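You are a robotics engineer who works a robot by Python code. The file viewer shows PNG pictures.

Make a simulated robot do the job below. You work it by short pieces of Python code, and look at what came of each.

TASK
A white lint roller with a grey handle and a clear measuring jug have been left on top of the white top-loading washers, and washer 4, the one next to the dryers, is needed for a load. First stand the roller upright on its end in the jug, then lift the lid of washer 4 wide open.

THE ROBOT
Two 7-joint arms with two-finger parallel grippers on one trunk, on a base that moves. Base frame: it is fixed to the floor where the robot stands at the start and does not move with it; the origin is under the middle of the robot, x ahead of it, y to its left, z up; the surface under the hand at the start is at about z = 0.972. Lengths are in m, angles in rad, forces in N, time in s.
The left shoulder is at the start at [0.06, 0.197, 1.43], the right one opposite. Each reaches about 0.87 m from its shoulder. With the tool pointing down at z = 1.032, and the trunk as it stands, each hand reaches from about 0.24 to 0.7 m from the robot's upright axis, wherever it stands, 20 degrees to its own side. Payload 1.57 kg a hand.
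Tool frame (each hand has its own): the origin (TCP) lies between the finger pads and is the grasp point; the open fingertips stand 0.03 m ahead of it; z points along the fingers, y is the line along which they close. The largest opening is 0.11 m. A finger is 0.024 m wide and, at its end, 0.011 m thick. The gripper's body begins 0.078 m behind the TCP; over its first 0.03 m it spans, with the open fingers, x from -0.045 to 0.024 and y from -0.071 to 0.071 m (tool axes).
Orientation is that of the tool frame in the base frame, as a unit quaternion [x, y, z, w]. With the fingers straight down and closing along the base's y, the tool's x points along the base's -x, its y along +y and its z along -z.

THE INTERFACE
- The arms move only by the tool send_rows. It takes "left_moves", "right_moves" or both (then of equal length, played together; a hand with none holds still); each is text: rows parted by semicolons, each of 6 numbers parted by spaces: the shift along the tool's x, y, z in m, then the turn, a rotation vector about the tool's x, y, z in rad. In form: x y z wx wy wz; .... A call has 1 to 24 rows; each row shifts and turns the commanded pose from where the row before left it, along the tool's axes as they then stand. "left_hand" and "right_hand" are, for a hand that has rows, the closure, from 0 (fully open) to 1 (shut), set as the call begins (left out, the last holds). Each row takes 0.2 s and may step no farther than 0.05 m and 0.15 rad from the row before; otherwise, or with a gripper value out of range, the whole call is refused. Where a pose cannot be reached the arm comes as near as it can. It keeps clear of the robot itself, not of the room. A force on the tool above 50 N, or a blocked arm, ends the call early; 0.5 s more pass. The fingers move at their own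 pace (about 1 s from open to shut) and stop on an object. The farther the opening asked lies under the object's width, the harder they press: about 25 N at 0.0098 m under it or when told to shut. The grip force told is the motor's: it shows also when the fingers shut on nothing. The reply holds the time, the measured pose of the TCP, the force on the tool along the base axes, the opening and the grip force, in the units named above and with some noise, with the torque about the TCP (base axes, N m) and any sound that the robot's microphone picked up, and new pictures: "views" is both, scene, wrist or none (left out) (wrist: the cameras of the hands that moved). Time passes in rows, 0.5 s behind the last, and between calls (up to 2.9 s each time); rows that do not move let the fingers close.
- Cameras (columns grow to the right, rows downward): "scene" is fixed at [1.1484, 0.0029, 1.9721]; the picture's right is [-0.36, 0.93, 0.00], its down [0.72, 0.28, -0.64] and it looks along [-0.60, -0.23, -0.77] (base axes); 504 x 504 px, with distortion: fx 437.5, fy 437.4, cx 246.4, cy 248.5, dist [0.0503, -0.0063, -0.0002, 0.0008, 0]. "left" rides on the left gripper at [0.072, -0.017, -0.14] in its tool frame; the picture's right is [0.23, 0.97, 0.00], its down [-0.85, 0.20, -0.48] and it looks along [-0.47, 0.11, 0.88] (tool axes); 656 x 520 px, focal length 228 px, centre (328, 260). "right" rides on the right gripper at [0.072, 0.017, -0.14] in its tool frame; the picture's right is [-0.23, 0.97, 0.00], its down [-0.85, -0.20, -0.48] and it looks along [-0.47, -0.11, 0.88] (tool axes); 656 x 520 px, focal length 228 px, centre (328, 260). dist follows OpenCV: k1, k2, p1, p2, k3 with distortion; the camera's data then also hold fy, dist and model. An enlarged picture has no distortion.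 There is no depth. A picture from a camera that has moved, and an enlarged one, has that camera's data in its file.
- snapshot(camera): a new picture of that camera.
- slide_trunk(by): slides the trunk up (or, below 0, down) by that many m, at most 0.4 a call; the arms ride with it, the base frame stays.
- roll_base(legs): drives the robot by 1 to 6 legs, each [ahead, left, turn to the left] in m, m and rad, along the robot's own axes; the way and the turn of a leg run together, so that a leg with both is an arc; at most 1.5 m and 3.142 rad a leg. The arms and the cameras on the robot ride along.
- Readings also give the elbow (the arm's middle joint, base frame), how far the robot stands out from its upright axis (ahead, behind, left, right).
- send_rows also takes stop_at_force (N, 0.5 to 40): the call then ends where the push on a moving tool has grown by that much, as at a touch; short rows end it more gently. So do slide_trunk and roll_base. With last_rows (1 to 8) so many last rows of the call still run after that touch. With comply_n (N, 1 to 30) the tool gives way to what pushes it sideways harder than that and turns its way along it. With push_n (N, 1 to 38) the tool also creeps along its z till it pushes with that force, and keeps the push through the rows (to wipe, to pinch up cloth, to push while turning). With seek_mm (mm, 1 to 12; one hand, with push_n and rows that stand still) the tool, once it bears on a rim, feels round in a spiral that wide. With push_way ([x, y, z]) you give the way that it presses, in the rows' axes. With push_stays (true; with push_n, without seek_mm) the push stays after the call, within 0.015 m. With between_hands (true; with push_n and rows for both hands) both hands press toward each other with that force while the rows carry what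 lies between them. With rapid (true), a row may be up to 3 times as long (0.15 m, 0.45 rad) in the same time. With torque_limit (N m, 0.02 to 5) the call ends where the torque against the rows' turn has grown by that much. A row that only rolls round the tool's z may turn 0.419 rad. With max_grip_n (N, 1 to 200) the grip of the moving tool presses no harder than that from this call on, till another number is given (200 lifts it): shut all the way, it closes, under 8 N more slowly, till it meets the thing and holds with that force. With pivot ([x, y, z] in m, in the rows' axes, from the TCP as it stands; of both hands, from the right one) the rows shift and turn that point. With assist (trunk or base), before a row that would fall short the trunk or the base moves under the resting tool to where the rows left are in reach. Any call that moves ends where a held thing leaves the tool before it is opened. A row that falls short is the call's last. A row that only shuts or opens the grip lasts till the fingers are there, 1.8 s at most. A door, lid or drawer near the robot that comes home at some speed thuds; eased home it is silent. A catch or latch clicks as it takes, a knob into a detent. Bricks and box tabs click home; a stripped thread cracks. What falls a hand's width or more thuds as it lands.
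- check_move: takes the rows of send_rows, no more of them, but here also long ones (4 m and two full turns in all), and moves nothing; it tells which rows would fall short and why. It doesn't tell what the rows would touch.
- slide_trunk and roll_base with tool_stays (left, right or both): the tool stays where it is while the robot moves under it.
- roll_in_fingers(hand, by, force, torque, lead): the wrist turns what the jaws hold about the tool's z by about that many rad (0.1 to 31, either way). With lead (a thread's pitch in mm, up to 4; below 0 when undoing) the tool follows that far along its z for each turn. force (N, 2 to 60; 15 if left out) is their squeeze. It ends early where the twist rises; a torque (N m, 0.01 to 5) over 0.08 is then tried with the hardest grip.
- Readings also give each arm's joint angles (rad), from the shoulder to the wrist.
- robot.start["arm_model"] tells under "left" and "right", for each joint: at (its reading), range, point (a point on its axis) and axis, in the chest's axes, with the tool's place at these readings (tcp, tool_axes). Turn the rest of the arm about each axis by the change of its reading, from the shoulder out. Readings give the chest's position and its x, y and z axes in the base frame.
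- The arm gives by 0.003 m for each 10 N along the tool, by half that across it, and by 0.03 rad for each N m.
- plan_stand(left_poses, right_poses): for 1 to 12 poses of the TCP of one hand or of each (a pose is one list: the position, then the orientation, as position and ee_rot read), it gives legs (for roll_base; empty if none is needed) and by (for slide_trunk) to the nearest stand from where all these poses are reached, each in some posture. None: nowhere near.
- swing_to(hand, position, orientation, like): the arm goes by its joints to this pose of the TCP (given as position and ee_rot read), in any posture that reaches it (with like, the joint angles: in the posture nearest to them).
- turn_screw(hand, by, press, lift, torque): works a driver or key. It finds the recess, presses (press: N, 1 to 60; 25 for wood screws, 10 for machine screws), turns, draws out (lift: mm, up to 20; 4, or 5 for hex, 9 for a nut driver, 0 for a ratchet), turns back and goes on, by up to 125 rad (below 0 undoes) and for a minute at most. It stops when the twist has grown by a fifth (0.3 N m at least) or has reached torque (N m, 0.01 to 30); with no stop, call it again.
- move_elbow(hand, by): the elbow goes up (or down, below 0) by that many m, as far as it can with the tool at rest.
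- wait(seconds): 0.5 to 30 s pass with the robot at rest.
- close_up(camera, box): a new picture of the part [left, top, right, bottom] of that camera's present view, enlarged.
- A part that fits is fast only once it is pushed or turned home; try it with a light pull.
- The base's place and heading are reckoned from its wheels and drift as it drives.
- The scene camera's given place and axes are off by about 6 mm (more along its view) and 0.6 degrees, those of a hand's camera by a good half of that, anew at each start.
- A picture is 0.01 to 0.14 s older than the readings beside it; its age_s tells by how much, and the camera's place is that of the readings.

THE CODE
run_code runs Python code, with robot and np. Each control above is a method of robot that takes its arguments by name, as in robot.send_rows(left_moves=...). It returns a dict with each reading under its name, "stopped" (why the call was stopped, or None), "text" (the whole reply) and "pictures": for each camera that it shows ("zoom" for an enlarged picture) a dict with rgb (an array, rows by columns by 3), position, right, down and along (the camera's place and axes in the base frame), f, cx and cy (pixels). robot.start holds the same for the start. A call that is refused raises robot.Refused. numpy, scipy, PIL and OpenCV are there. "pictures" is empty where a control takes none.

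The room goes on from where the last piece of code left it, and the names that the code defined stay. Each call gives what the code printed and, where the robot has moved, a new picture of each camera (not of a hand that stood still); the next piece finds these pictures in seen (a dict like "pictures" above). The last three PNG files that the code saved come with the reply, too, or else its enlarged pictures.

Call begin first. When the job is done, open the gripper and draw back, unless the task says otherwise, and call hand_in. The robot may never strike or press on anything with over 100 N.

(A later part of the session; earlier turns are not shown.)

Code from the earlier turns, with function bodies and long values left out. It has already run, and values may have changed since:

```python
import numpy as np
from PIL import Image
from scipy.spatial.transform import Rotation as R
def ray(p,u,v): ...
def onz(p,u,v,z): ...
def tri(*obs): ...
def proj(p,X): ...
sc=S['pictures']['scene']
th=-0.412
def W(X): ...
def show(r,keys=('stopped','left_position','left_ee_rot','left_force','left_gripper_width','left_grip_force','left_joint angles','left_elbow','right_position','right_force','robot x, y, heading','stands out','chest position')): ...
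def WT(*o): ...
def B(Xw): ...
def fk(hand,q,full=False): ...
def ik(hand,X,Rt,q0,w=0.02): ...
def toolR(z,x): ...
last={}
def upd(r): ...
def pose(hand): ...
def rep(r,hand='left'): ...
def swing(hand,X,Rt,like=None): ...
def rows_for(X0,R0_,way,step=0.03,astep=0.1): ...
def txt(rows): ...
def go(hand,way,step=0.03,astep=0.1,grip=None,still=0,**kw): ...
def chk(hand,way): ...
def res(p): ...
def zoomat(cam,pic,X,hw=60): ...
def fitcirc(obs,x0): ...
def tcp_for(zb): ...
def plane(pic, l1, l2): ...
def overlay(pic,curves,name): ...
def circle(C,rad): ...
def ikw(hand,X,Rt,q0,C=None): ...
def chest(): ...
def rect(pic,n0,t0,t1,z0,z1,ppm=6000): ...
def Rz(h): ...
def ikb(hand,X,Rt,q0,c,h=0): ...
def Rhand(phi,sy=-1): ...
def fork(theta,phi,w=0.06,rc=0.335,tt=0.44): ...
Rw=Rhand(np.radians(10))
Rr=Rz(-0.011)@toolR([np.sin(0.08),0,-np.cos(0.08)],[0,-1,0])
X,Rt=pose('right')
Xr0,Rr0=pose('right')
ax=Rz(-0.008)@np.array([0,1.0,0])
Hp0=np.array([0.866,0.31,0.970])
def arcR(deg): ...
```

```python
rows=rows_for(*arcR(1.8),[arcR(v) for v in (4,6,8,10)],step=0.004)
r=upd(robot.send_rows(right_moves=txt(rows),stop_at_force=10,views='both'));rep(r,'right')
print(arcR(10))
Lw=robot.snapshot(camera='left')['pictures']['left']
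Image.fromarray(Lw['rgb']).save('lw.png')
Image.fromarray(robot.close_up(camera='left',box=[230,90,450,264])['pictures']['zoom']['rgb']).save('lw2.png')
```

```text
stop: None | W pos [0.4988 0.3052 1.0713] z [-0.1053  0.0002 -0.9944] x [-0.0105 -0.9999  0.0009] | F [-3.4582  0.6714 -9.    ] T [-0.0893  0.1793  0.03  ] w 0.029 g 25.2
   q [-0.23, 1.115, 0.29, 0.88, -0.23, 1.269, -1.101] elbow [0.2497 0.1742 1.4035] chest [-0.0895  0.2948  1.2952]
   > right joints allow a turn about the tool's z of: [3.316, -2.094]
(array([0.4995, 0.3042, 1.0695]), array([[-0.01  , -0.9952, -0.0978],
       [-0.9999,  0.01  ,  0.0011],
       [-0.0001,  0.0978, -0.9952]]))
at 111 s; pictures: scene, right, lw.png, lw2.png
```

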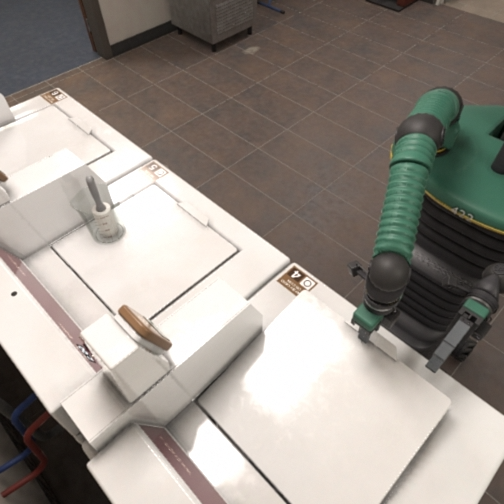

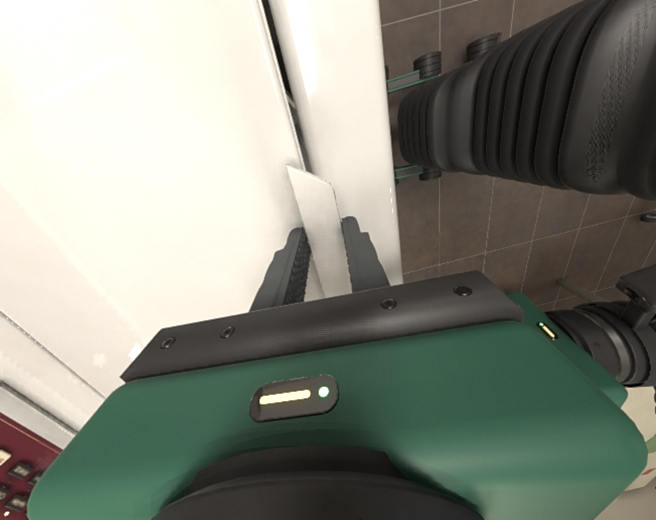

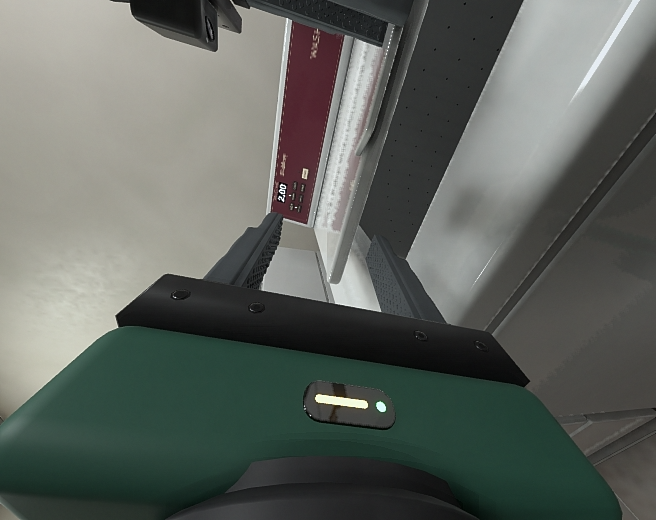

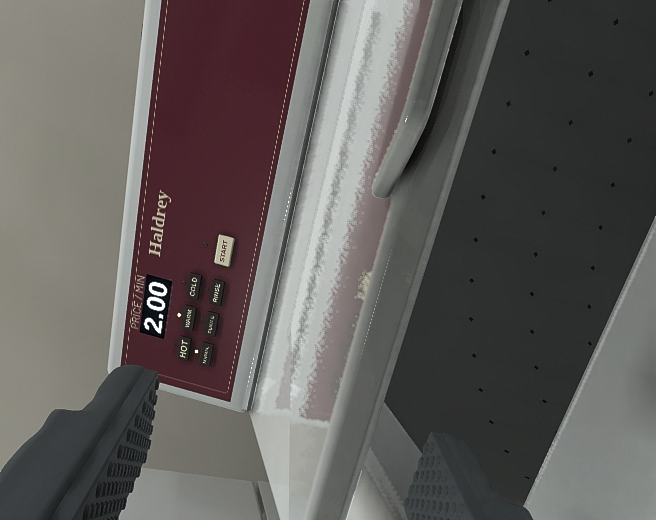

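```python
def onn(pic,u,v,n0):
    o,dr=ray(pic,u,v);o=W(o);dr=W(dr);return o+dr*(n0-o[0])/dr[0]
print([onn(Lw,u,v,0.497) for u,v in [(353.5,183),(369,187),(327,277),(341,277)]])
def edgeplane(deg,r_,off=0):
    a_=np.radians(deg);return np.array([0.866,0.45,0.970])+r_*np.array([-np.cos(a_),0,np.sin(a_)])+off*np.array([np.sin(a_),0,np.cos(a_)])
print(edgeplane(10,0.375))
r=go('left',[(edgeplane(10,0.42,0.010),Rw),(edgeplane(10,0.39,0.010),Rw)],step=0.005,stop_at_force=4,views='both')
```

```text
[array([0.497 , 0.4103, 1.0442]), array([0.497 , 0.4108, 1.0298]), array([0.497 , 0.5071, 1.0446]), array([0.497 , 0.5054, 1.0296])]
[0.4967 0.45   1.0351]
stop: None | W pos [0.4825 0.4484 1.047 ] z [ 0.9844  0.0025 -0.1758] x [ 0.0027 -1.      0.0009] | F [ 0.5382  0.017  -0.3   ] T [0. 0. 0.] w 0.071 g 0.0
   q [0.951, 1.761, 0.956, 2.192, -0.44, -1.354, 0.332] elbow [0.1611 0.7207 1.2147] chest [-0.0895  0.2947  1.2952]
   > left joints allow a turn about the tool's z of: [4.712, -1.571]
at 114 s; pictures: scene, left
```

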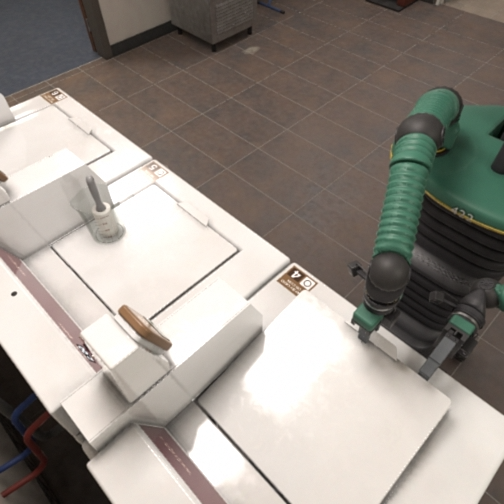

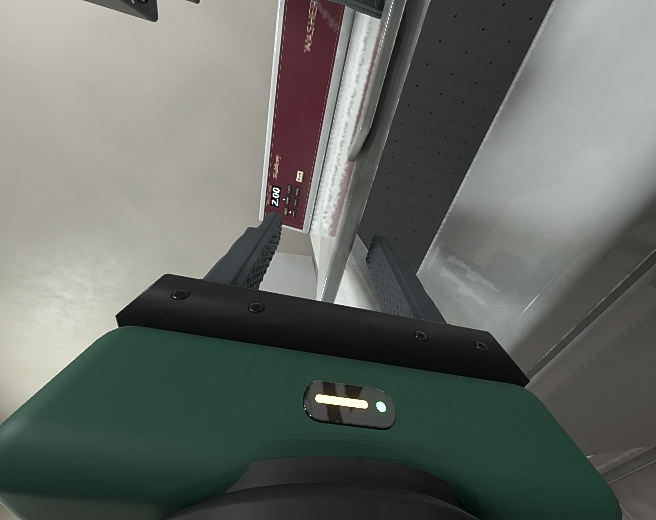

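```python
r=go('left',[(edgeplane(10,0.345,0.010),Rw)],step=0.005,stop_at_force=4)
if not r['stopped']:
    r=go('left',[(edgeplane(10,0.345,0.036),Rw)],step=0.002,stop_at_force=4,views='both')
r=upd(robot.wait(seconds=0.5));rep(r);rep(r,'right')
```

```text
stop: None | W pos [0.5273 0.4504 1.0388] z [ 0.9848 -0.0056 -0.1739] x [-0.0055 -1.      0.0012] | F [ 1.3568 -0.6075 -0.5   ] T [ 0.0132 -0.0052  0.01  ] w 0.071 g 0.0
   q [0.894, 1.758, 1.002, 2.033, -0.403, -1.239, 0.368] elbow [0.1761 0.7085 1.2195] chest [-0.0895  0.2946  1.2952]
   > left joints allow a turn about the tool's z of: [4.712, -1.571]
stop: stopped in row 11 (left hand): the force on the tool changed by as much as was asked; the commanded pose now lies on the row's line, as far along as the tool got | W pos [0.5306 0.4503 1.0557] z [ 0.9849 -0.0051 -0.1732] x [-0.0061 -1.     -0.0051] | F [ 0.0801 -0.1833 -0.1   ] T [ 0.012  -0.0275 -0.05  ] w 0.071 g 0.0
   q [0.906, 1.738, 1.035, 2.059, -0.368, -1.234, 0.335] elbow [0.1748 0.7118 1.2267] chest [-0.0892  0.2944  1.2956]
   > left joints allow a turn about the tool's z of: [4.712, -1.571]
   > stopped in row 11 (left hand): the force on the tool changed by as much as was asked; the commanded pose now lies on the row's line, as far along as the tool got
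stop: None | W pos [0.5309 0.4504 1.0553] z [ 0.9849 -0.0051 -0.1732] x [-0.0061 -1.     -0.0051] | F [ 0.6699 -0.0346 -0.2   ] T [-0.0172  0.0143  0.03  ] w 0.071 g 0.1
   q [0.904, 1.737, 1.037, 2.058, -0.368, -1.232, 0.335] elbow [0.1748 0.7118 1.2267] chest [-0.0892  0.2945  1.2955]
stop: None | W pos [0.4979 0.3055 1.0736] z [-0.1096  0.0008 -0.994 ] x [-0.0116 -0.9999  0.0005] | F [-2.5881  0.1786 -8.1   ] T [ 0.0785  0.0452 -0.03  ] w 0.029 g 25.1
   q [-0.23, 1.117, 0.291, 0.867, -0.229, 1.281, -1.105] elbow [0.2495 0.1718 1.4037] chest [-0.0892  0.2945  1.2955]
at 120 s; pictures: scene, left
```

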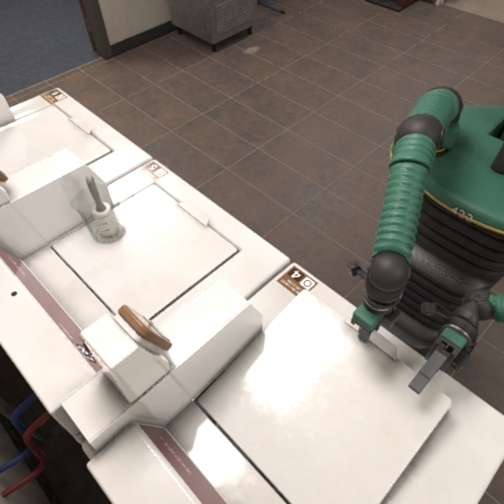

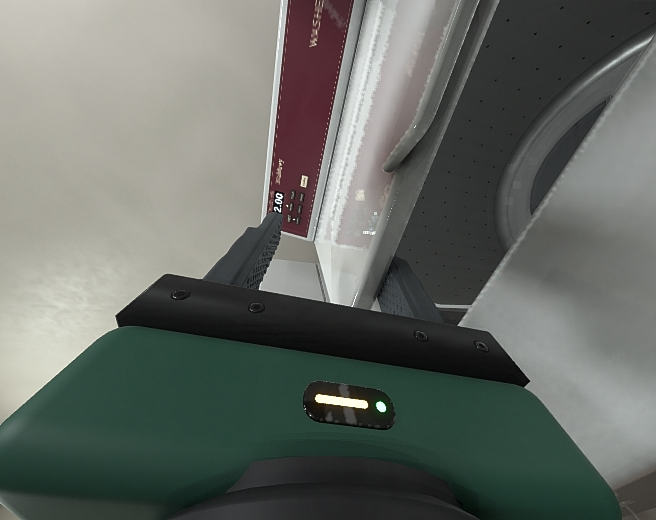

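```python
X,Rt=pose('left')
r=go('left',[(X+0.002*np.array([0.174,0,0.985]),Rt)],still=2);rep(r,'right')
r=go('right',[],still=5,grip=0.55);rep(r,'left')
X,Rt=pose('right')
r=go('right',[(X+np.array([0,0,0.05]),Rt)],step=0.012)
r=go('right',[(np.array([0.33,0.10,1.25]),toolR([0,0,-1],[-0.6,-1,0]))],step=0.03,views='both');rep(r,'left')
Lw=robot.snapshot(camera='left')['pictures']['left'];Image.fromarray(Lw['rgb']).save('lw.png')
```

```text
stop: None | W pos [0.5309 0.4514 1.0561] z [ 0.9844 -0.0021 -0.1758] x [-0.0028 -1.     -0.0037] | F [ 0.8077  0.8986 -2.1   ] T [0.0023 0.0447 0.    ] w 0.0712 g 0.8
   q [0.904, 1.735, 1.038, 2.059, -0.361, -1.232, 0.333] elbow [0.1741 0.7107 1.2262] chest [-0.0891  0.2947  1.2955]
   > left joints allow a turn about the tool's z of: [4.712, -1.571]
stop: None | W pos [0.4981 0.3054 1.0739] z [-0.1125  0.0002 -0.9937] x [-0.0105 -0.9999  0.001 ] | F [-2.7313  0.0068 -6.9   ] T [ 0.031  0.079 -0.02 ] w 0.029 g 24.7
   q [-0.23, 1.117, 0.291, 0.867, -0.229, 1.283, -1.105] elbow [0.2495 0.1718 1.4037] chest [-0.0891  0.2947  1.2955]
   > left joints allow a turn about the tool's z of: [4.712, -1.571]
stop: None | W pos [0.4957 0.3035 1.074 ] z [-0.1047 -0.0027 -0.9945] x [-0.0087 -1.      0.0036] | F [ 0.3034 -0.1948  0.1   ] T [ 0.0172 -0.0143 -0.02  ] w 0.0489 g 0.0
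   q [-0.229, 1.101, 0.29, 0.901, -0.23, 1.262, -1.098] elbow [0.2496 0.1725 1.4079] chest [-0.0902  0.295   1.2947]
   > right joints allow a turn about the tool's z of: [3.316, -2.094]
stop: None | W pos [0.5304 0.4507 1.0561] z [ 0.985  -0.0054 -0.1724] x [-0.0057 -1.     -0.0012] | F [ -1.557    1.0657 -11.    ] T [-0.0223  0.0012  0.    ] w 0.0731 g 5.3
   q [0.904, 1.738, 1.037, 2.058, -0.368, -1.234, 0.337] elbow [0.1737 0.711  1.2279] chest [-0.0902  0.295   1.2947]
   > right joints allow a turn about the tool's z of: [3.316, -2.094]
stop: None | W pos [0.4952 0.3048 1.1231] z [-0.1019 -0.0021 -0.9948] x [-0.0087 -1.      0.003 ] | F [-0.7385  0.4412 -0.5   ] T [-0.012   0.0275  0.01  ] w 0.0489 g 0.1
   q [-0.229, 1.03, 0.298, 0.874, -0.22, 1.356, -1.101] elbow [0.2407 0.172  1.4248] chest [-0.0903  0.2949  1.2947]
   > right joints allow a turn about the tool's z of: [3.665, -2.094]
stop: None | W pos [0.3271 0.0995 1.2481] z [-0.0011  0.0043 -1.    ] x [-0.513  -0.8584 -0.0031] | F [-0.0747 -0.5783 -0.2   ] T [-0.0343  0.0286  0.02  ] w 0.0489 g 0.0
   q [0.18, 0.103, 0.188, 1.939, -0.016, 1.1, -1.012] elbow [0.0337 0.0919 1.6024] chest [-0.0912  0.2936  1.2958]
   > right joints allow a turn about the tool's z of: [4.014, -1.92]
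stop: None | W pos [0.5305 0.4507 1.0562] z [ 0.985  -0.0054 -0.1724] x [-0.0057 -1.     -0.0012] | F [ -3.7385   1.3128 -10.2   ] T [-0.0418 -0.0292  0.01  ] w 0.0728 g 5.2
   q [0.904, 1.738, 1.037, 2.054, -0.367, -1.227, 0.339] elbow [0.1754 0.7095 1.226 ] chest [-0.0912  0.2936  1.2958]
   > right joints allow a turn about the tool's z of: [4.014, -1.92]
at 127 s; pictures: scene, right, lw.png
```

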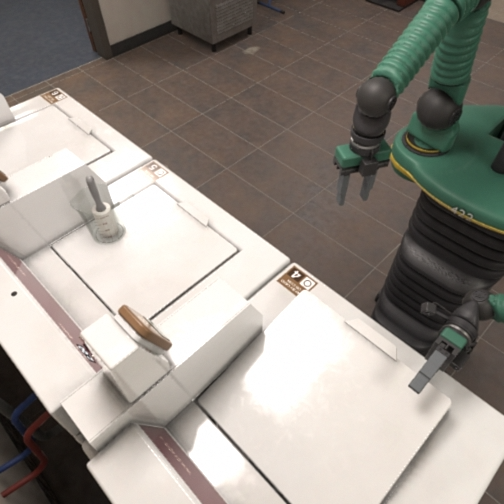

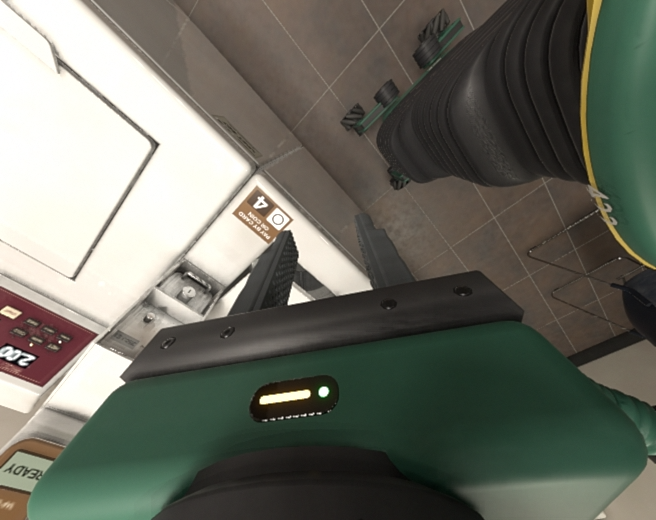

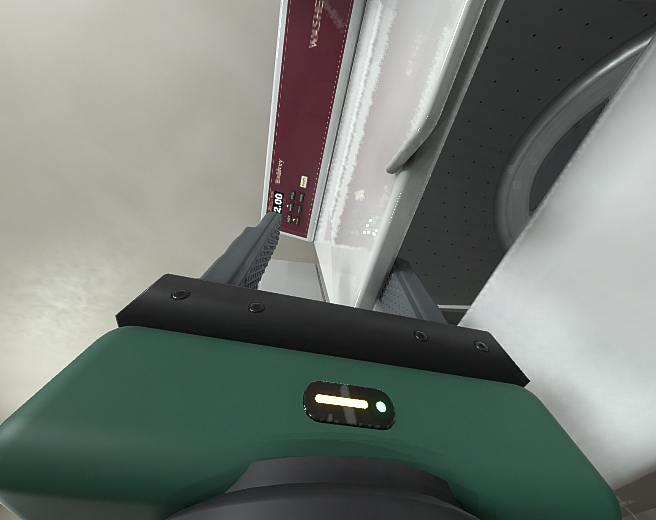

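```python
X,Rt=pose('left')
wv=0.072
P0=X+0.03*Rt[:,2]+wv/2*Rt[:,1]   # tool y points down
print(Rt[:,1],P0,np.hypot(*(P0-Hp0)[[0,2]]))
def arcL(thd,phd,w=None):
    w=wv if w is None else w
    Q=R.from_rotvec(ax*np.radians(thd-10)).as_matrix();P=Hp0+Q@(P0-Hp0)
    Rh=Rz(-0.006)@Rhand(np.radians(phd))
    return P-0.03*Rh[:,2]-w/2*Rh[:,1],Rh
def phi(thd): return np.interp(thd,[10,35,60,90,110],[10,23,35,55,72])
way=[arcL(v,phi(v)) for v in range(15,61,5)]
chk('left',way)
r=go('left',way[:5],step=0.008,stop_at_force=15,views='wrist')
Image.fromarray(r['pictures']['left']['rgb']).save('lw.png')
if not r['stopped']:
    r=go('left',way[5:],step=0.008,stop_at_force=15,views='both')
```

```text
[-0.1724  0.0021 -0.985 ] [0.5539 0.4506 1.0156] 0.31543189255646653
every row is in reach
stop: None | W pos [0.5856 0.4505 1.189 ] z [ 0.9143 -0.0041 -0.4051] x [-0.0051 -1.     -0.0013] | F [-8.5135  2.5    -6.4   ] T [0.0718 0.4351 0.05  ] w 0.0727 g 4.7
   q [0.853, 1.335, 1.393, 1.979, 0.487, -1.026, 0.047] elbow [0.1889 0.7001 1.3625] chest [-0.0929  0.2941  1.294 ]
   > left joints allow a turn about the tool's z of: [4.887, -2.269]
stop: None | W pos [0.6964 0.4463 1.2891] z [ 0.8252 -0.0036 -0.5648] x [-0.0085 -0.9999 -0.006 ] | F [-4.4092 -0.399  -3.3   ] T [-0.028   0.2388 -0.02  ] w 0.072 g 3.2
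   q [0.546, 1.19, 1.457, 1.234, 1.246, -0.88, -0.651] elbow [0.23   0.6121 1.409 ] chest [-0.0921  0.2929  1.2944]
   > left joints allow a turn about the tool's z of: [2.269, -4.189]
at 139 s; pictures: scene, left, lw.png
```

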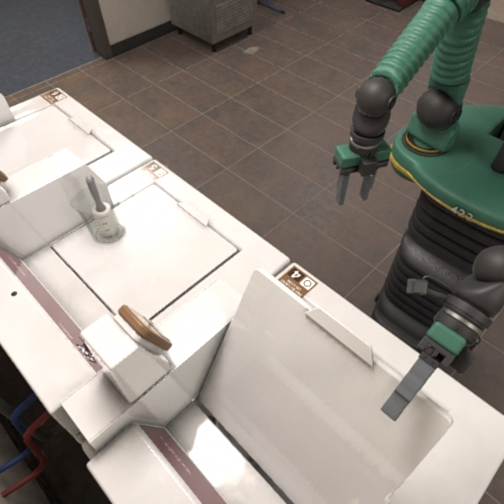

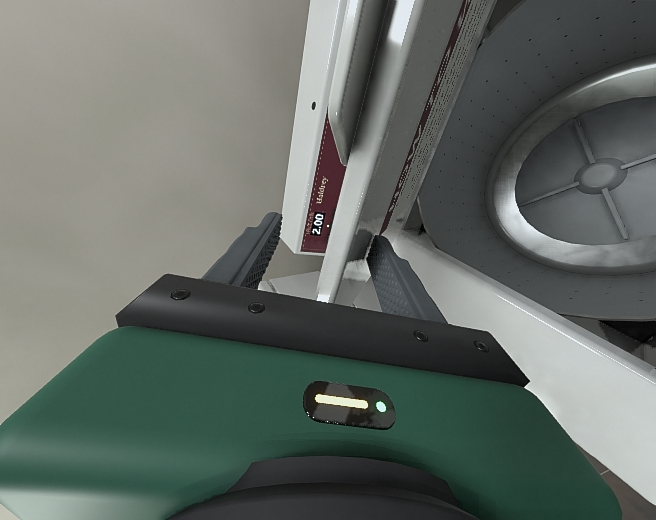

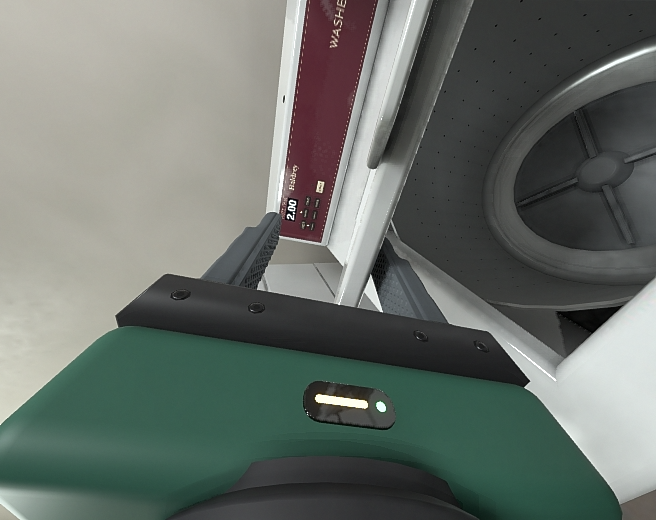

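```python
s1=seen['scene']
print('lid corners',onn(s1,453,417,0.68),onn(s1,258,268,0.68), 'model',edgeplane(60,0.375,0.009))
r=upd(robot.slide_trunk(by=0.15,tool_stays='left'));rep(r)
r=upd(robot.roll_base(legs=[[0.0,0.12,-0.7]],tool_stays='left'));rep(r);print(r['robot x, y, heading'],W(r['right_position']))
```

```text
lid corners [0.68   0.5155 1.3194] [0.68   0.1237 1.3118] model [0.6863 0.45   1.2993]
stop: None | W pos [0.6967 0.4478 1.2906] z [ 0.8271 -0.0042 -0.5621] x [-0.007  -1.     -0.0028] | F [-5.8122 -0.6847 -2.7   ] T [-0.0113  0.3006 -0.02  ] w 0.0718 g 2.3
   q [0.553, 1.417, 1.311, 1.332, 0.867, -0.764, -0.354] elbow [0.2452 0.6242 1.4835] chest [-0.0933  0.2942  1.4462]
stop: None | W pos [0.6967 0.4554 1.2895] z [ 0.827   0.0029 -0.5623] x [ 0.0031 -1.     -0.0006] | F [-7.6217 -1.039  -1.5   ] T [ 0.0448  0.347  -0.08  ] w 0.0719 g 2.1
   q [1.491, 1.276, 1.321, 2.047, 0.661, -1.059, 0.094] elbow [0.3494 0.7165 1.5275] chest [-0.0532  0.406   1.4468]
[0.1147, 0.396, -1.099] [ 0.1489 -0.0135  1.3995]
at 148 s; pictures: scene, right, left
```

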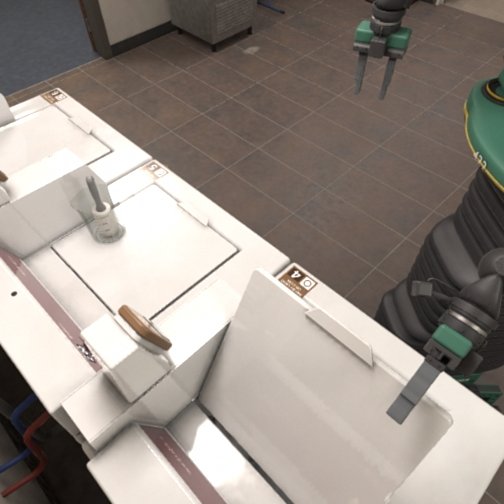

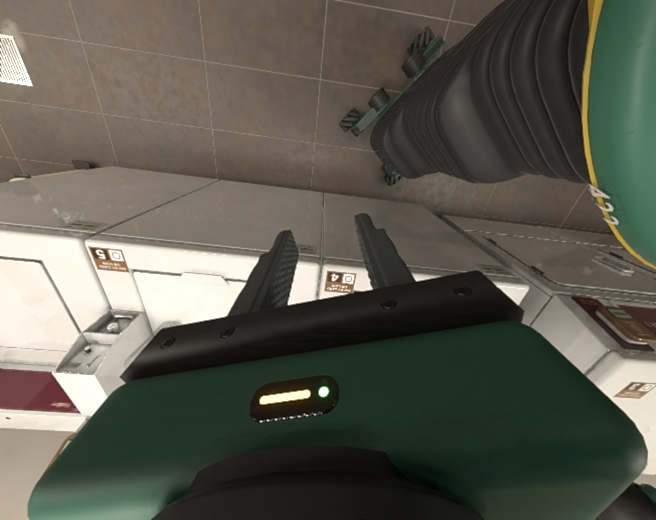

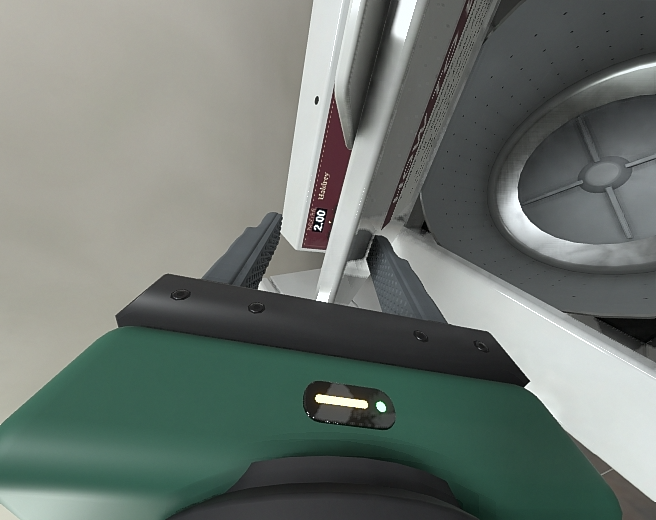

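```python
r=go('left',[arcL(v,phi(v)) for v in (65,70)],step=0.008,stop_at_force=12)
hh=last['robot x, y, heading'][2]-th;dh=-np.pi/2-hh;hm=hh+dh/2
c,_=chest();dv=Rz(hm).T@np.array([-0.03-c[0],0.53-c[1],0])
r=upd(robot.roll_base(legs=[[float(dv[0]),float(dv[1]),float(dh)]],tool_stays='left'));rep(r);print(r['robot x, y, heading'],W(r['right_position']),r['stands out'])
```

```text
stop: None | W pos [0.7522 0.4505 1.3141] z [ 0.7403 -0.0075 -0.6723] x [-0.0101 -0.9999  0.    ] | F [-3.6123  2.0228 -1.9   ] T [0.0929 0.237  0.01  ] w 0.0719 g 2.0
   q [1.365, 1.211, 1.342, 1.721, 1.059, -0.934, -0.23] elbow [0.369  0.6775 1.5477] chest [-0.0513  0.4067  1.4459]
   > left joints allow a turn about the tool's z of: [6.283, -4.014]
stop: None | W pos [0.7506 0.4405 1.3125] z [ 0.7461 -0.0127 -0.6657] x [-0.0173 -0.9999 -0.0003] | F [-3.9056 -1.052  -1.2   ] T [-0.0486  0.1861  0.06  ] w 0.0712 g 1.8
   q [2.267, 0.763, 0.946, 1.953, 1.031, -0.513, 0.178] elbow [0.3576 0.5879 1.6568] chest [-0.0317  0.5241  1.446 ]
[0.1836, 0.4965, -1.987] [-0.2323  0.1041  1.4   ] [0.483, 0.319, 0.838, 0.298]
at 158 s; pictures: scene, right, left
```

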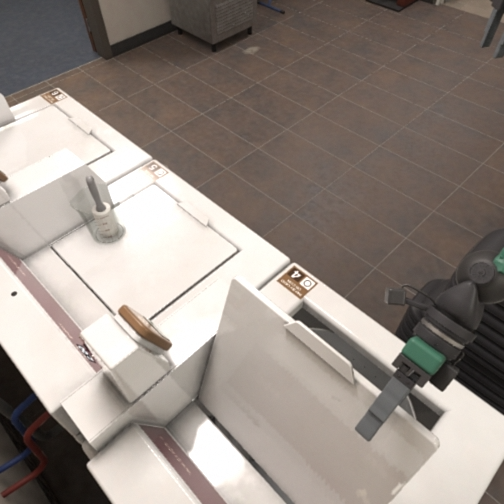

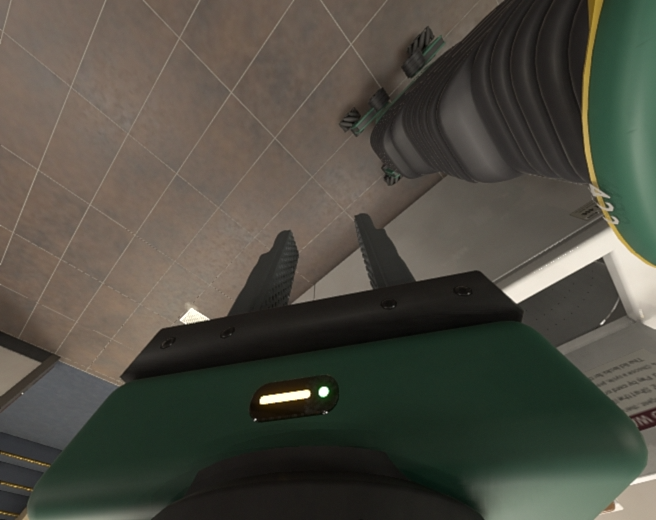

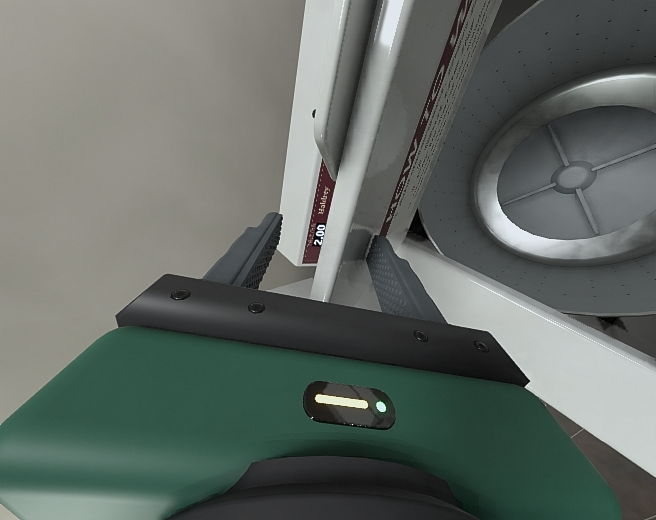

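```python
r=go('left',[arcL(v,phi(v)) for v in (75,80)],step=0.008,stop_at_force=12)
r=upd(robot.roll_base(legs=[[-0.05,0.115,0.0]],tool_stays='left'));rep(r);print(r['robot x, y, heading'],r['stands out'])
chk('left',[arcL(v,phi(v)) for v in (85,90,95,100,105,110)])
```

```text
stop: None | W pos [0.8102 0.4492 1.3255] z [ 0.6605 -0.0044 -0.7508] x [-0.0057 -1.      0.0009] | F [-3.6931  0.4596  0.6   ] T [0.0356 0.1683 0.01  ] w 0.0713 g 1.4
   q [2.047, 0.784, 0.733, 1.576, 1.834, -0.436, -0.571] elbow [0.3872 0.5517 1.6494] chest [-0.0316  0.5238  1.4461]
   > left joints allow a turn about the tool's z of: [2.443, -4.189]
stop: None | W pos [0.8114 0.4491 1.3255] z [ 0.6635 -0.0029 -0.7482] x [-0.0064 -1.     -0.0018] | F [-1.5401  0.5274 -0.8   ] T [0.0166 0.0618 0.02  ] w 0.0712 g 1.0
   q [1.955, 0.447, 0.639, 2.072, 1.41, -0.333, 0.147] elbow [0.4371 0.5548 1.7167] chest [0.0859 0.5725 1.4456]
[0.3058, 0.4929, -1.987] [0.483, 0.331, 0.783, 0.299]
left hand would fall short: row 6 (row 6: the arm is stretched; short by 0.014 m and 0.035 rad; no clear posture reaches the last pose from here; it does with the base 0.071 m ahead and 0.071 to the left; it does with the tool turned by [-0.209, -0.471, 0.0] rad about the base axes; with assist the robot looks for a place from which the rows are in reach)
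at 164 s; pictures: scene, right, left
```

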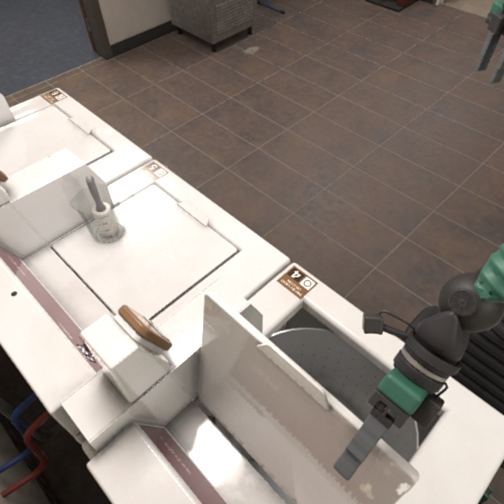

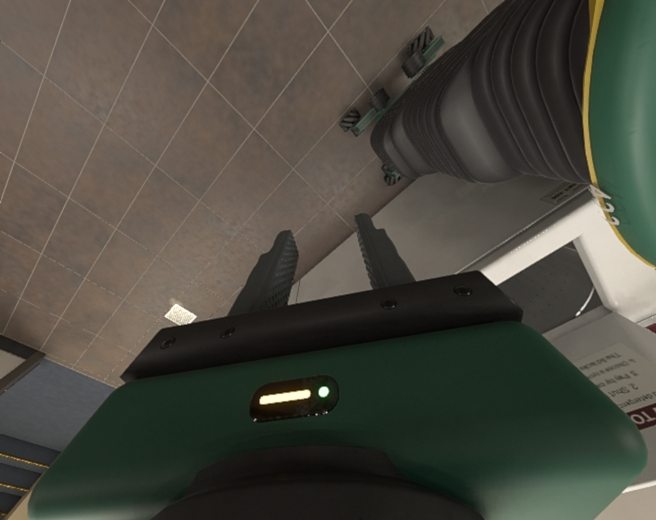

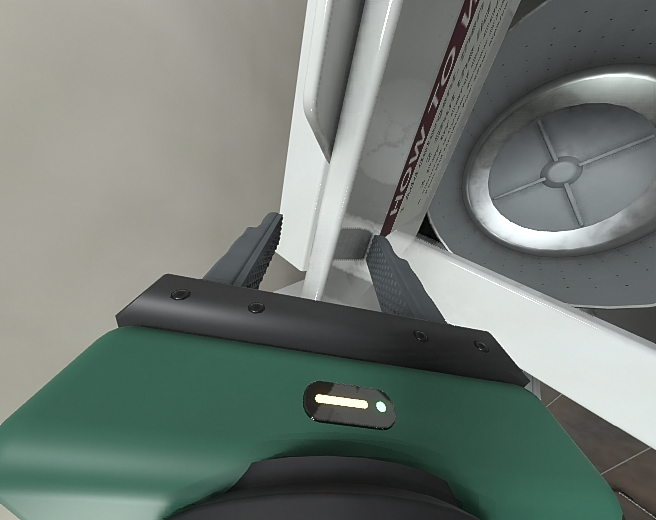

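```python
wv2=0.057
def phi(thd): return np.interp(thd,[80,90,110],[48.3,57,74])
r=go('left',[arcL(81,phi(81),wv2)],step=0.003,grip=1-wv2/0.11,still=2)
for v in (86,91,96):
    r=go('left',[arcL(v,phi(v),wv2)],step=0.005,stop_at_force=6,still=3,views='both')
    Image.fromarray(r['pictures']['left']['rgb']).save('l%d.png'%v)
    if r['stopped']:break
```

```text
stop: None | W pos [0.8073 0.4485 1.3218] z [ 0.6524 -0.0042 -0.7579] x [-0.0038 -1.      0.0023] | F [-3.0116  0.6483  0.6   ] T [0.0321 0.1013 0.    ] w 0.0572 g 0.9
   q [1.95, 0.45, 0.634, 2.068, 1.454, -0.328, 0.105] elbow [0.437  0.5526 1.7127] chest [0.0835 0.5732 1.4449]
   > left joints allow a turn about the tool's z of: [3.142, -2.967]
stop: None | W pos [0.8417 0.449  1.3253] z [ 0.5965 -0.0016 -0.8026] x [-0.0045 -1.     -0.0014] | F [-0.8878 -0.7154 -0.5   ] T [-0.0515  0.043  -0.01  ] w 0.0572 g 0.9
   q [1.988, 0.567, 0.714, 1.864, 1.873, -0.433, -0.387] elbow [0.4616 0.5677 1.6921] chest [0.0849 0.5716 1.4461]
   > left joints allow a turn about the tool's z of: [2.618, -4.189]
stop: None | W pos [0.8727 0.4472 1.327 ] z [ 0.5313 -0.0091 -0.8471] x [-0.0139 -0.9999  0.002 ] | F [-0.1086  0.4982 -0.6   ] T [ 0.0172 -0.0143  0.    ] w 0.0572 g 0.1
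   q [2.016, 0.714, 0.817, 1.646, 2.056, -0.611, -0.672] elbow [0.4913 0.5859 1.6674] chest [0.0848 0.5732 1.4452]
   > left joints allow a turn about the tool's z of: [2.443, -4.189]
stop: None | W pos [0.9013 0.4486 1.3264] z [ 0.4724 -0.002  -0.8814] x [-0.005  -1.     -0.0004] | F [ 0.4181  0.2919 -0.6   ] T [0.0052 0.0132 0.03  ] w 0.0572 g 0.0
   q [1.977, 0.84, 0.852, 1.424, 2.135, -0.77, -0.831] elbow [0.5182 0.5818 1.6358] chest [0.0851 0.5735 1.4452]
   > left joints allow a turn about the tool's z of: [2.269, -4.189]
at 172 s; pictures: scene, left, l86.png, l91.png, l96.png
```

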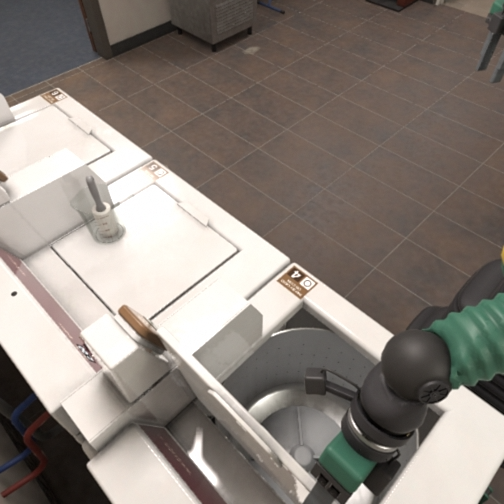

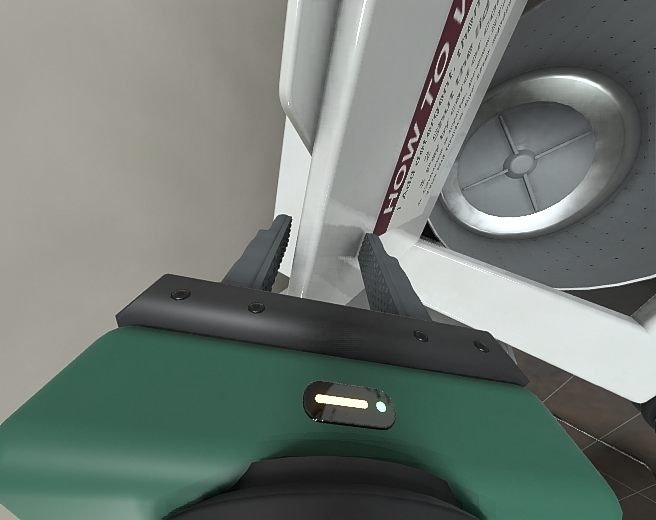

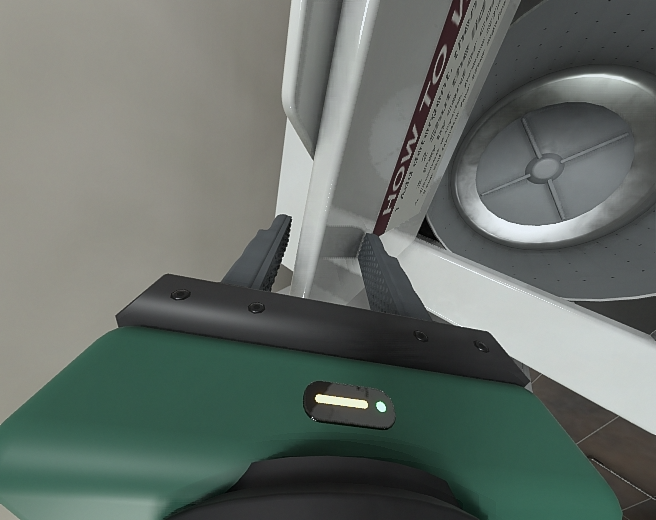

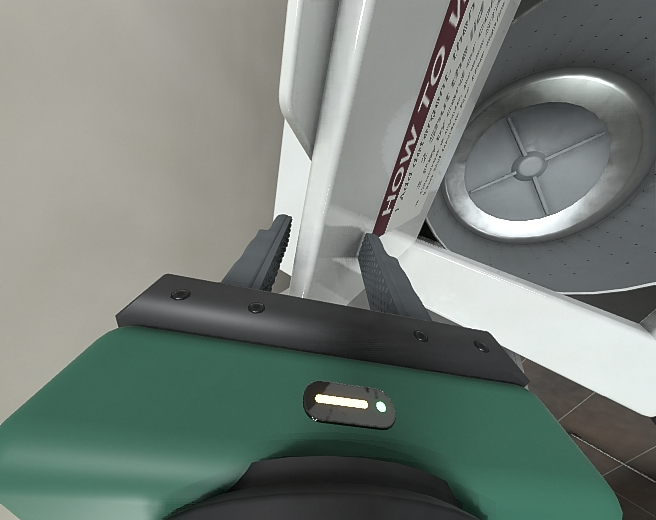

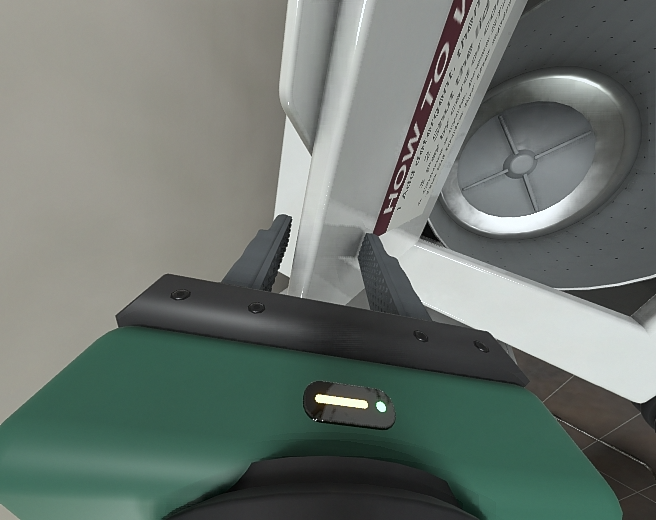

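```python
for v in (100,104,107):
    r=go('left',[arcL(v,phi(v),wv2)],step=0.0025,stop_at_force=4,still=3,views='both')
    Image.fromarray(r['pictures']['left']['rgb']).save('l%d.png'%v)
    if r['stopped']:break
```

```text
stop: stopped in row 12 (left hand): the force on the tool changed by as much as was asked; the commanded pose now lies on the row's line, as far along as the tool got | W pos [0.9219 0.4484 1.3243] z [ 0.4    -0.0009 -0.9165] x [-0.0052 -1.     -0.0013] | F [-1.0134  0.3211  0.4   ] T [-0.0074  0.1168  0.06  ] w 0.0574 g 0.8
   q [1.904, 0.967, 0.874, 1.171, 2.192, -0.942, -0.977] elbow [0.5444 0.5727 1.602 ] chest [0.0843 0.5735 1.4452]
   > left joints allow a turn about the tool's z of: [2.094, -4.189]
   > stopped in row 12 (left hand): the force on the tool changed by as much as was asked; the commanded pose now lies on the row's line, as far along as the tool got
at 175 s; pictures: scene, left, l100.png
```

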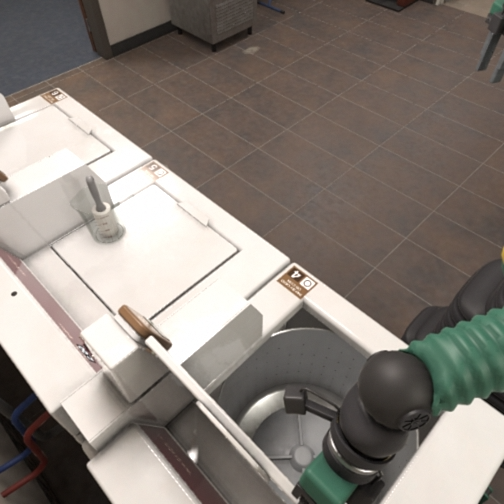

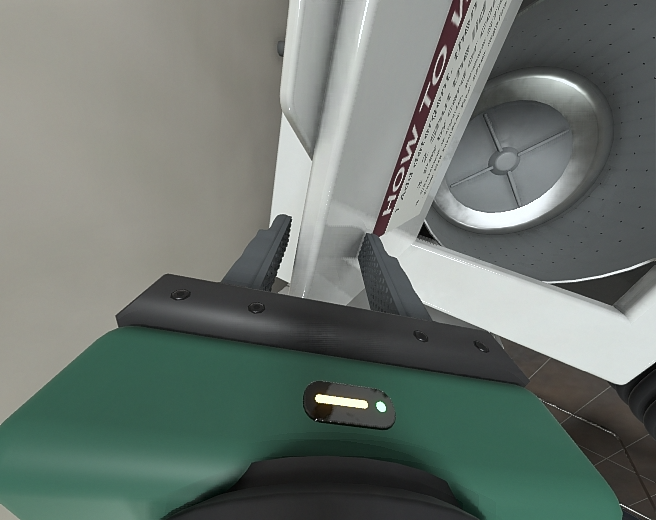

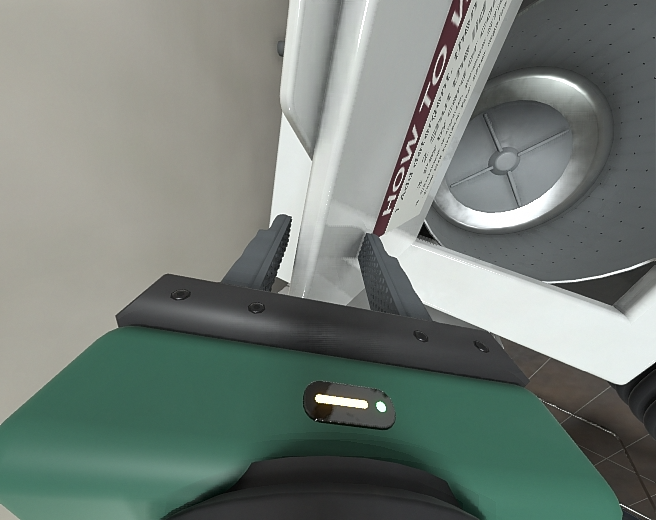

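```python
r=go('left',[arcL(101.5,phi(101.5),wv2)],step=0.0012,stop_at_force=4)
X,Rt=pose('left')
r=go('left',[(X+np.array([-0.002,0,0]),Rt)],still=5,grip=0.22)
r=upd(robot.wait(seconds=2));rep(r)
```

```text
stop: stopped in row 4 (left hand): the force on the tool changed by as much as was asked; the commanded pose now lies on the row's line, as far along as the tool got | W pos [0.9223 0.4485 1.3243] z [ 0.3958 -0.     -0.9183] x [-0.0034 -1.     -0.0014] | F [-3.4928  0.0014  2.3   ] T [-0.0337  0.1271  0.03  ] w 0.0577 g 1.0
   q [1.897, 0.977, 0.876, 1.152, 2.196, -0.958, -0.988] elbow [0.5457 0.5731 1.6012] chest [0.0845 0.5736 1.4463]
   > left joints allow a turn about the tool's z of: [2.094, -4.189]
   > stopped in row 4 (left hand): the force on the tool changed by as much as was asked; the commanded pose now lies on the row's line, as far along as the tool got
stop: None | W pos [0.9227 0.4473 1.3217] z [ 0.4011 -0.0058 -0.916 ] x [-0.0036 -1.      0.0047] | F [ 0.412 -0.693  0.4  ] T [ 0.008  -0.0183  0.01  ] w 0.0853 g 0.0
   q [1.913, 0.962, 0.878, 1.187, 2.192, -0.934, -0.97] elbow [0.5425 0.5758 1.6055] chest [0.0864 0.5721 1.4469]
   > left joints allow a turn about the tool's z of: [2.094, -4.189]
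stop: None | W pos [0.9227 0.4476 1.3219] z [ 0.4011 -0.0058 -0.916 ] x [-0.0036 -1.      0.0047] | F [ 0.4921 -0.8763  0.    ] T [0.0367 0.016  0.04  ] w 0.0853 g 0.0
   q [1.913, 0.962, 0.878, 1.187, 2.192, -0.934, -0.972] elbow [0.5395 0.5776 1.6068] chest [0.0864 0.5721 1.4469]
at 180 s; pictures: scene, left
```

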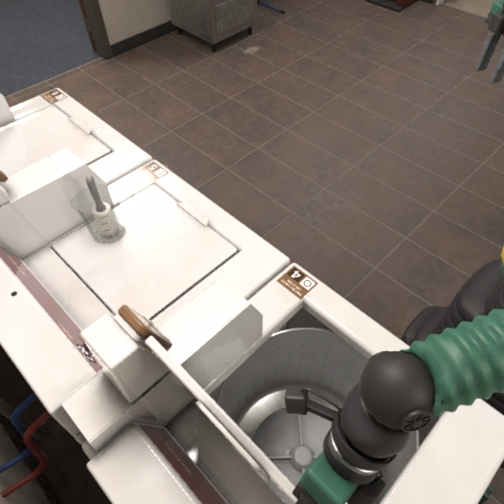

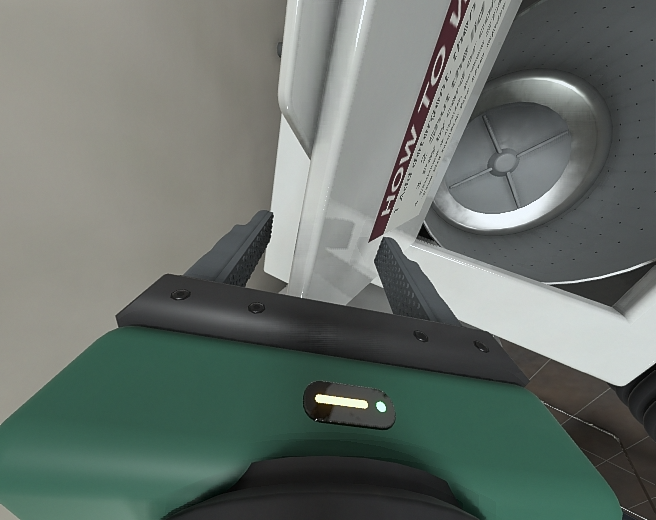

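```python
X,Rt=pose('left')
way=[(X+np.array([-0.003,0,0.10]),Rt),(np.array([0.80,0.43,1.44]),Rt)]
chk('left',way)
r=go('left',way,step=0.012,stop_at_force=5)
if not r['stopped']:
    r=upd(robot.roll_base(legs=[[0.0,-0.40,0.0]]));rep(r)
    r=go('left',[],still=4,grip=0.0)
    r=upd(robot.wait(seconds=5))
    zs=zoomat('scene',sc,np.array([0.714,-0.461,1.09]),55)
    zz=robot.close_up(camera='scene',box=[110,250,364,504])
```

```text
every row is in reach
stop: None | W pos [0.7975 0.4295 1.4404] z [ 0.4011 -0.0058 -0.916 ] x [-0.0036 -1.      0.0047] | F [-0.412  0.693 -0.1  ] T [ 0.0355 -0.0063 -0.02  ] w 0.0853 g 0.1
   q [2.213, 0.499, 1.129, 1.627, 2.419, -0.969, -0.901] elbow [0.4278 0.5836 1.7125] chest [0.0855 0.5725 1.4456]
   > left joints allow a turn about the tool's z of: [2.094, -4.189]
stop: None | W pos [0.3811 0.4329 1.4446] z [ 0.4115 -0.0042 -0.9114] x [-0.0064 -1.      0.0017] | F [ 0.4235 -0.4697 -0.4   ] T [-0.0212  0.0235  0.01  ] w 0.0853 g 0.1
   q [2.211, 0.499, 1.127, 1.627, 2.416, -0.967, -0.897] elbow [0.0226 0.5873 1.71  ] chest [-0.3323  0.5769  1.4464]
stop: None | W pos [0.3931 0.4325 1.438 ] z [ 0.4037 -0.0061 -0.9149] x [-0.0078 -1.      0.0032] | F [ 1.0018 -0.5444 -0.3   ] T [ 0.0246  0.0435 -0.02  ] w 0.1099 g 0.0
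   q [2.208, 0.503, 1.122, 1.625, 2.412, -0.965, -0.897] elbow [0.0231 0.5869 1.7143] chest [-0.3192  0.5769  1.4457]
   > left joints allow a turn about the tool's z of: [2.094, -4.189]
at 200 s; pictures: scene, right, left, 167_zoom.png, 168_zoom.png
```

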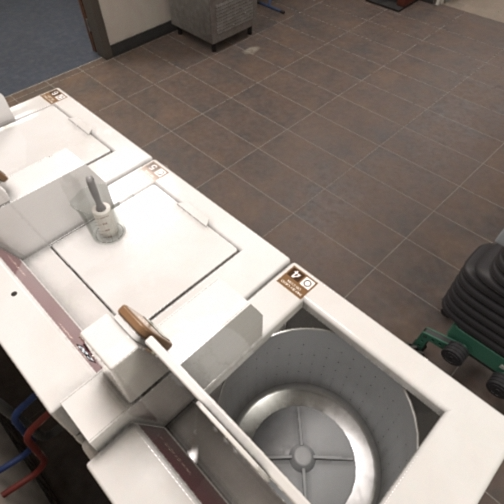

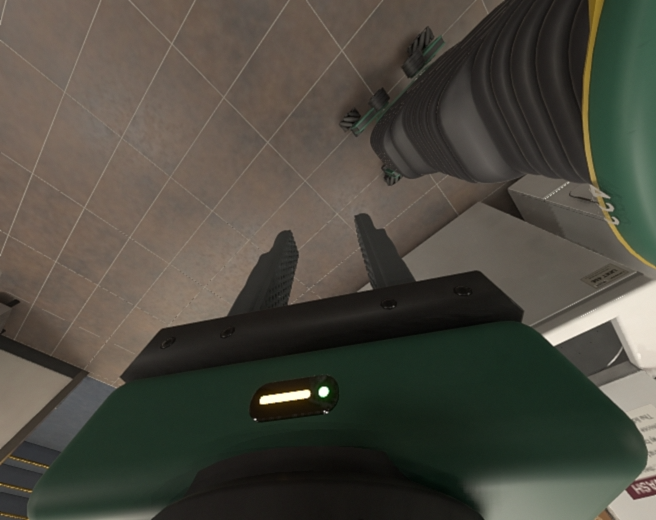

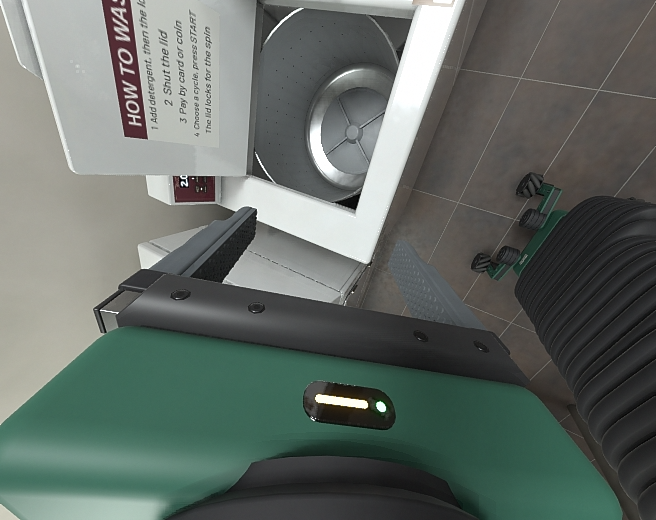

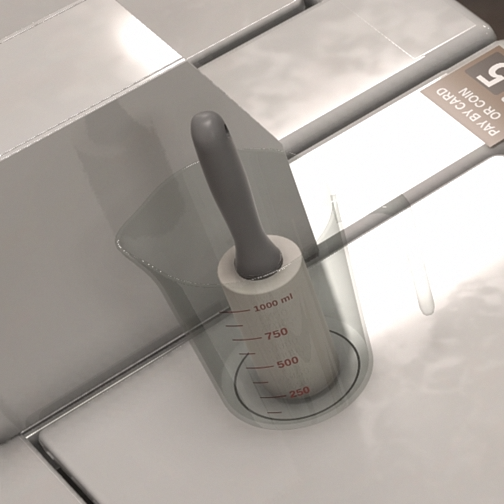

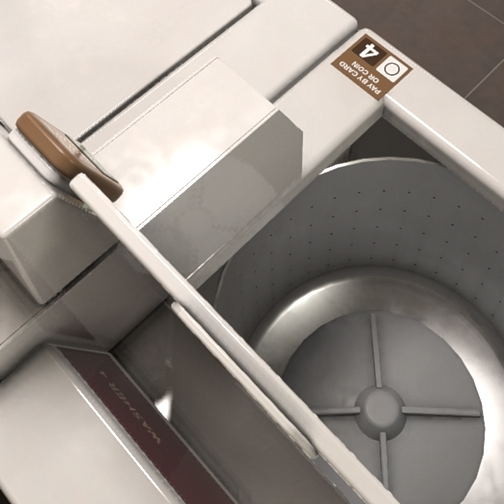

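```python
r=go('right',[],still=4,grip=0.0)
```

```text
stop: None | W pos [-0.5226  0.1557  1.3999] z [ 0.0044  0.0057 -1.    ] x [-0.8534  0.5213 -0.0008] | F [-0.0455  0.8532  1.1   ] T [ 0.0172 -0.0143  0.    ] w 0.1098 g 0.0
   q [0.185, 0.119, 0.195, 1.923, -0.023, 1.107, -1.007] elbow [-0.5293  0.4461  1.7527] chest [-0.3225  0.5766  1.4452]
   > right joints allow a turn about the tool's z of: [4.014, -1.92]
at 202 s; pictures: scene, right
```

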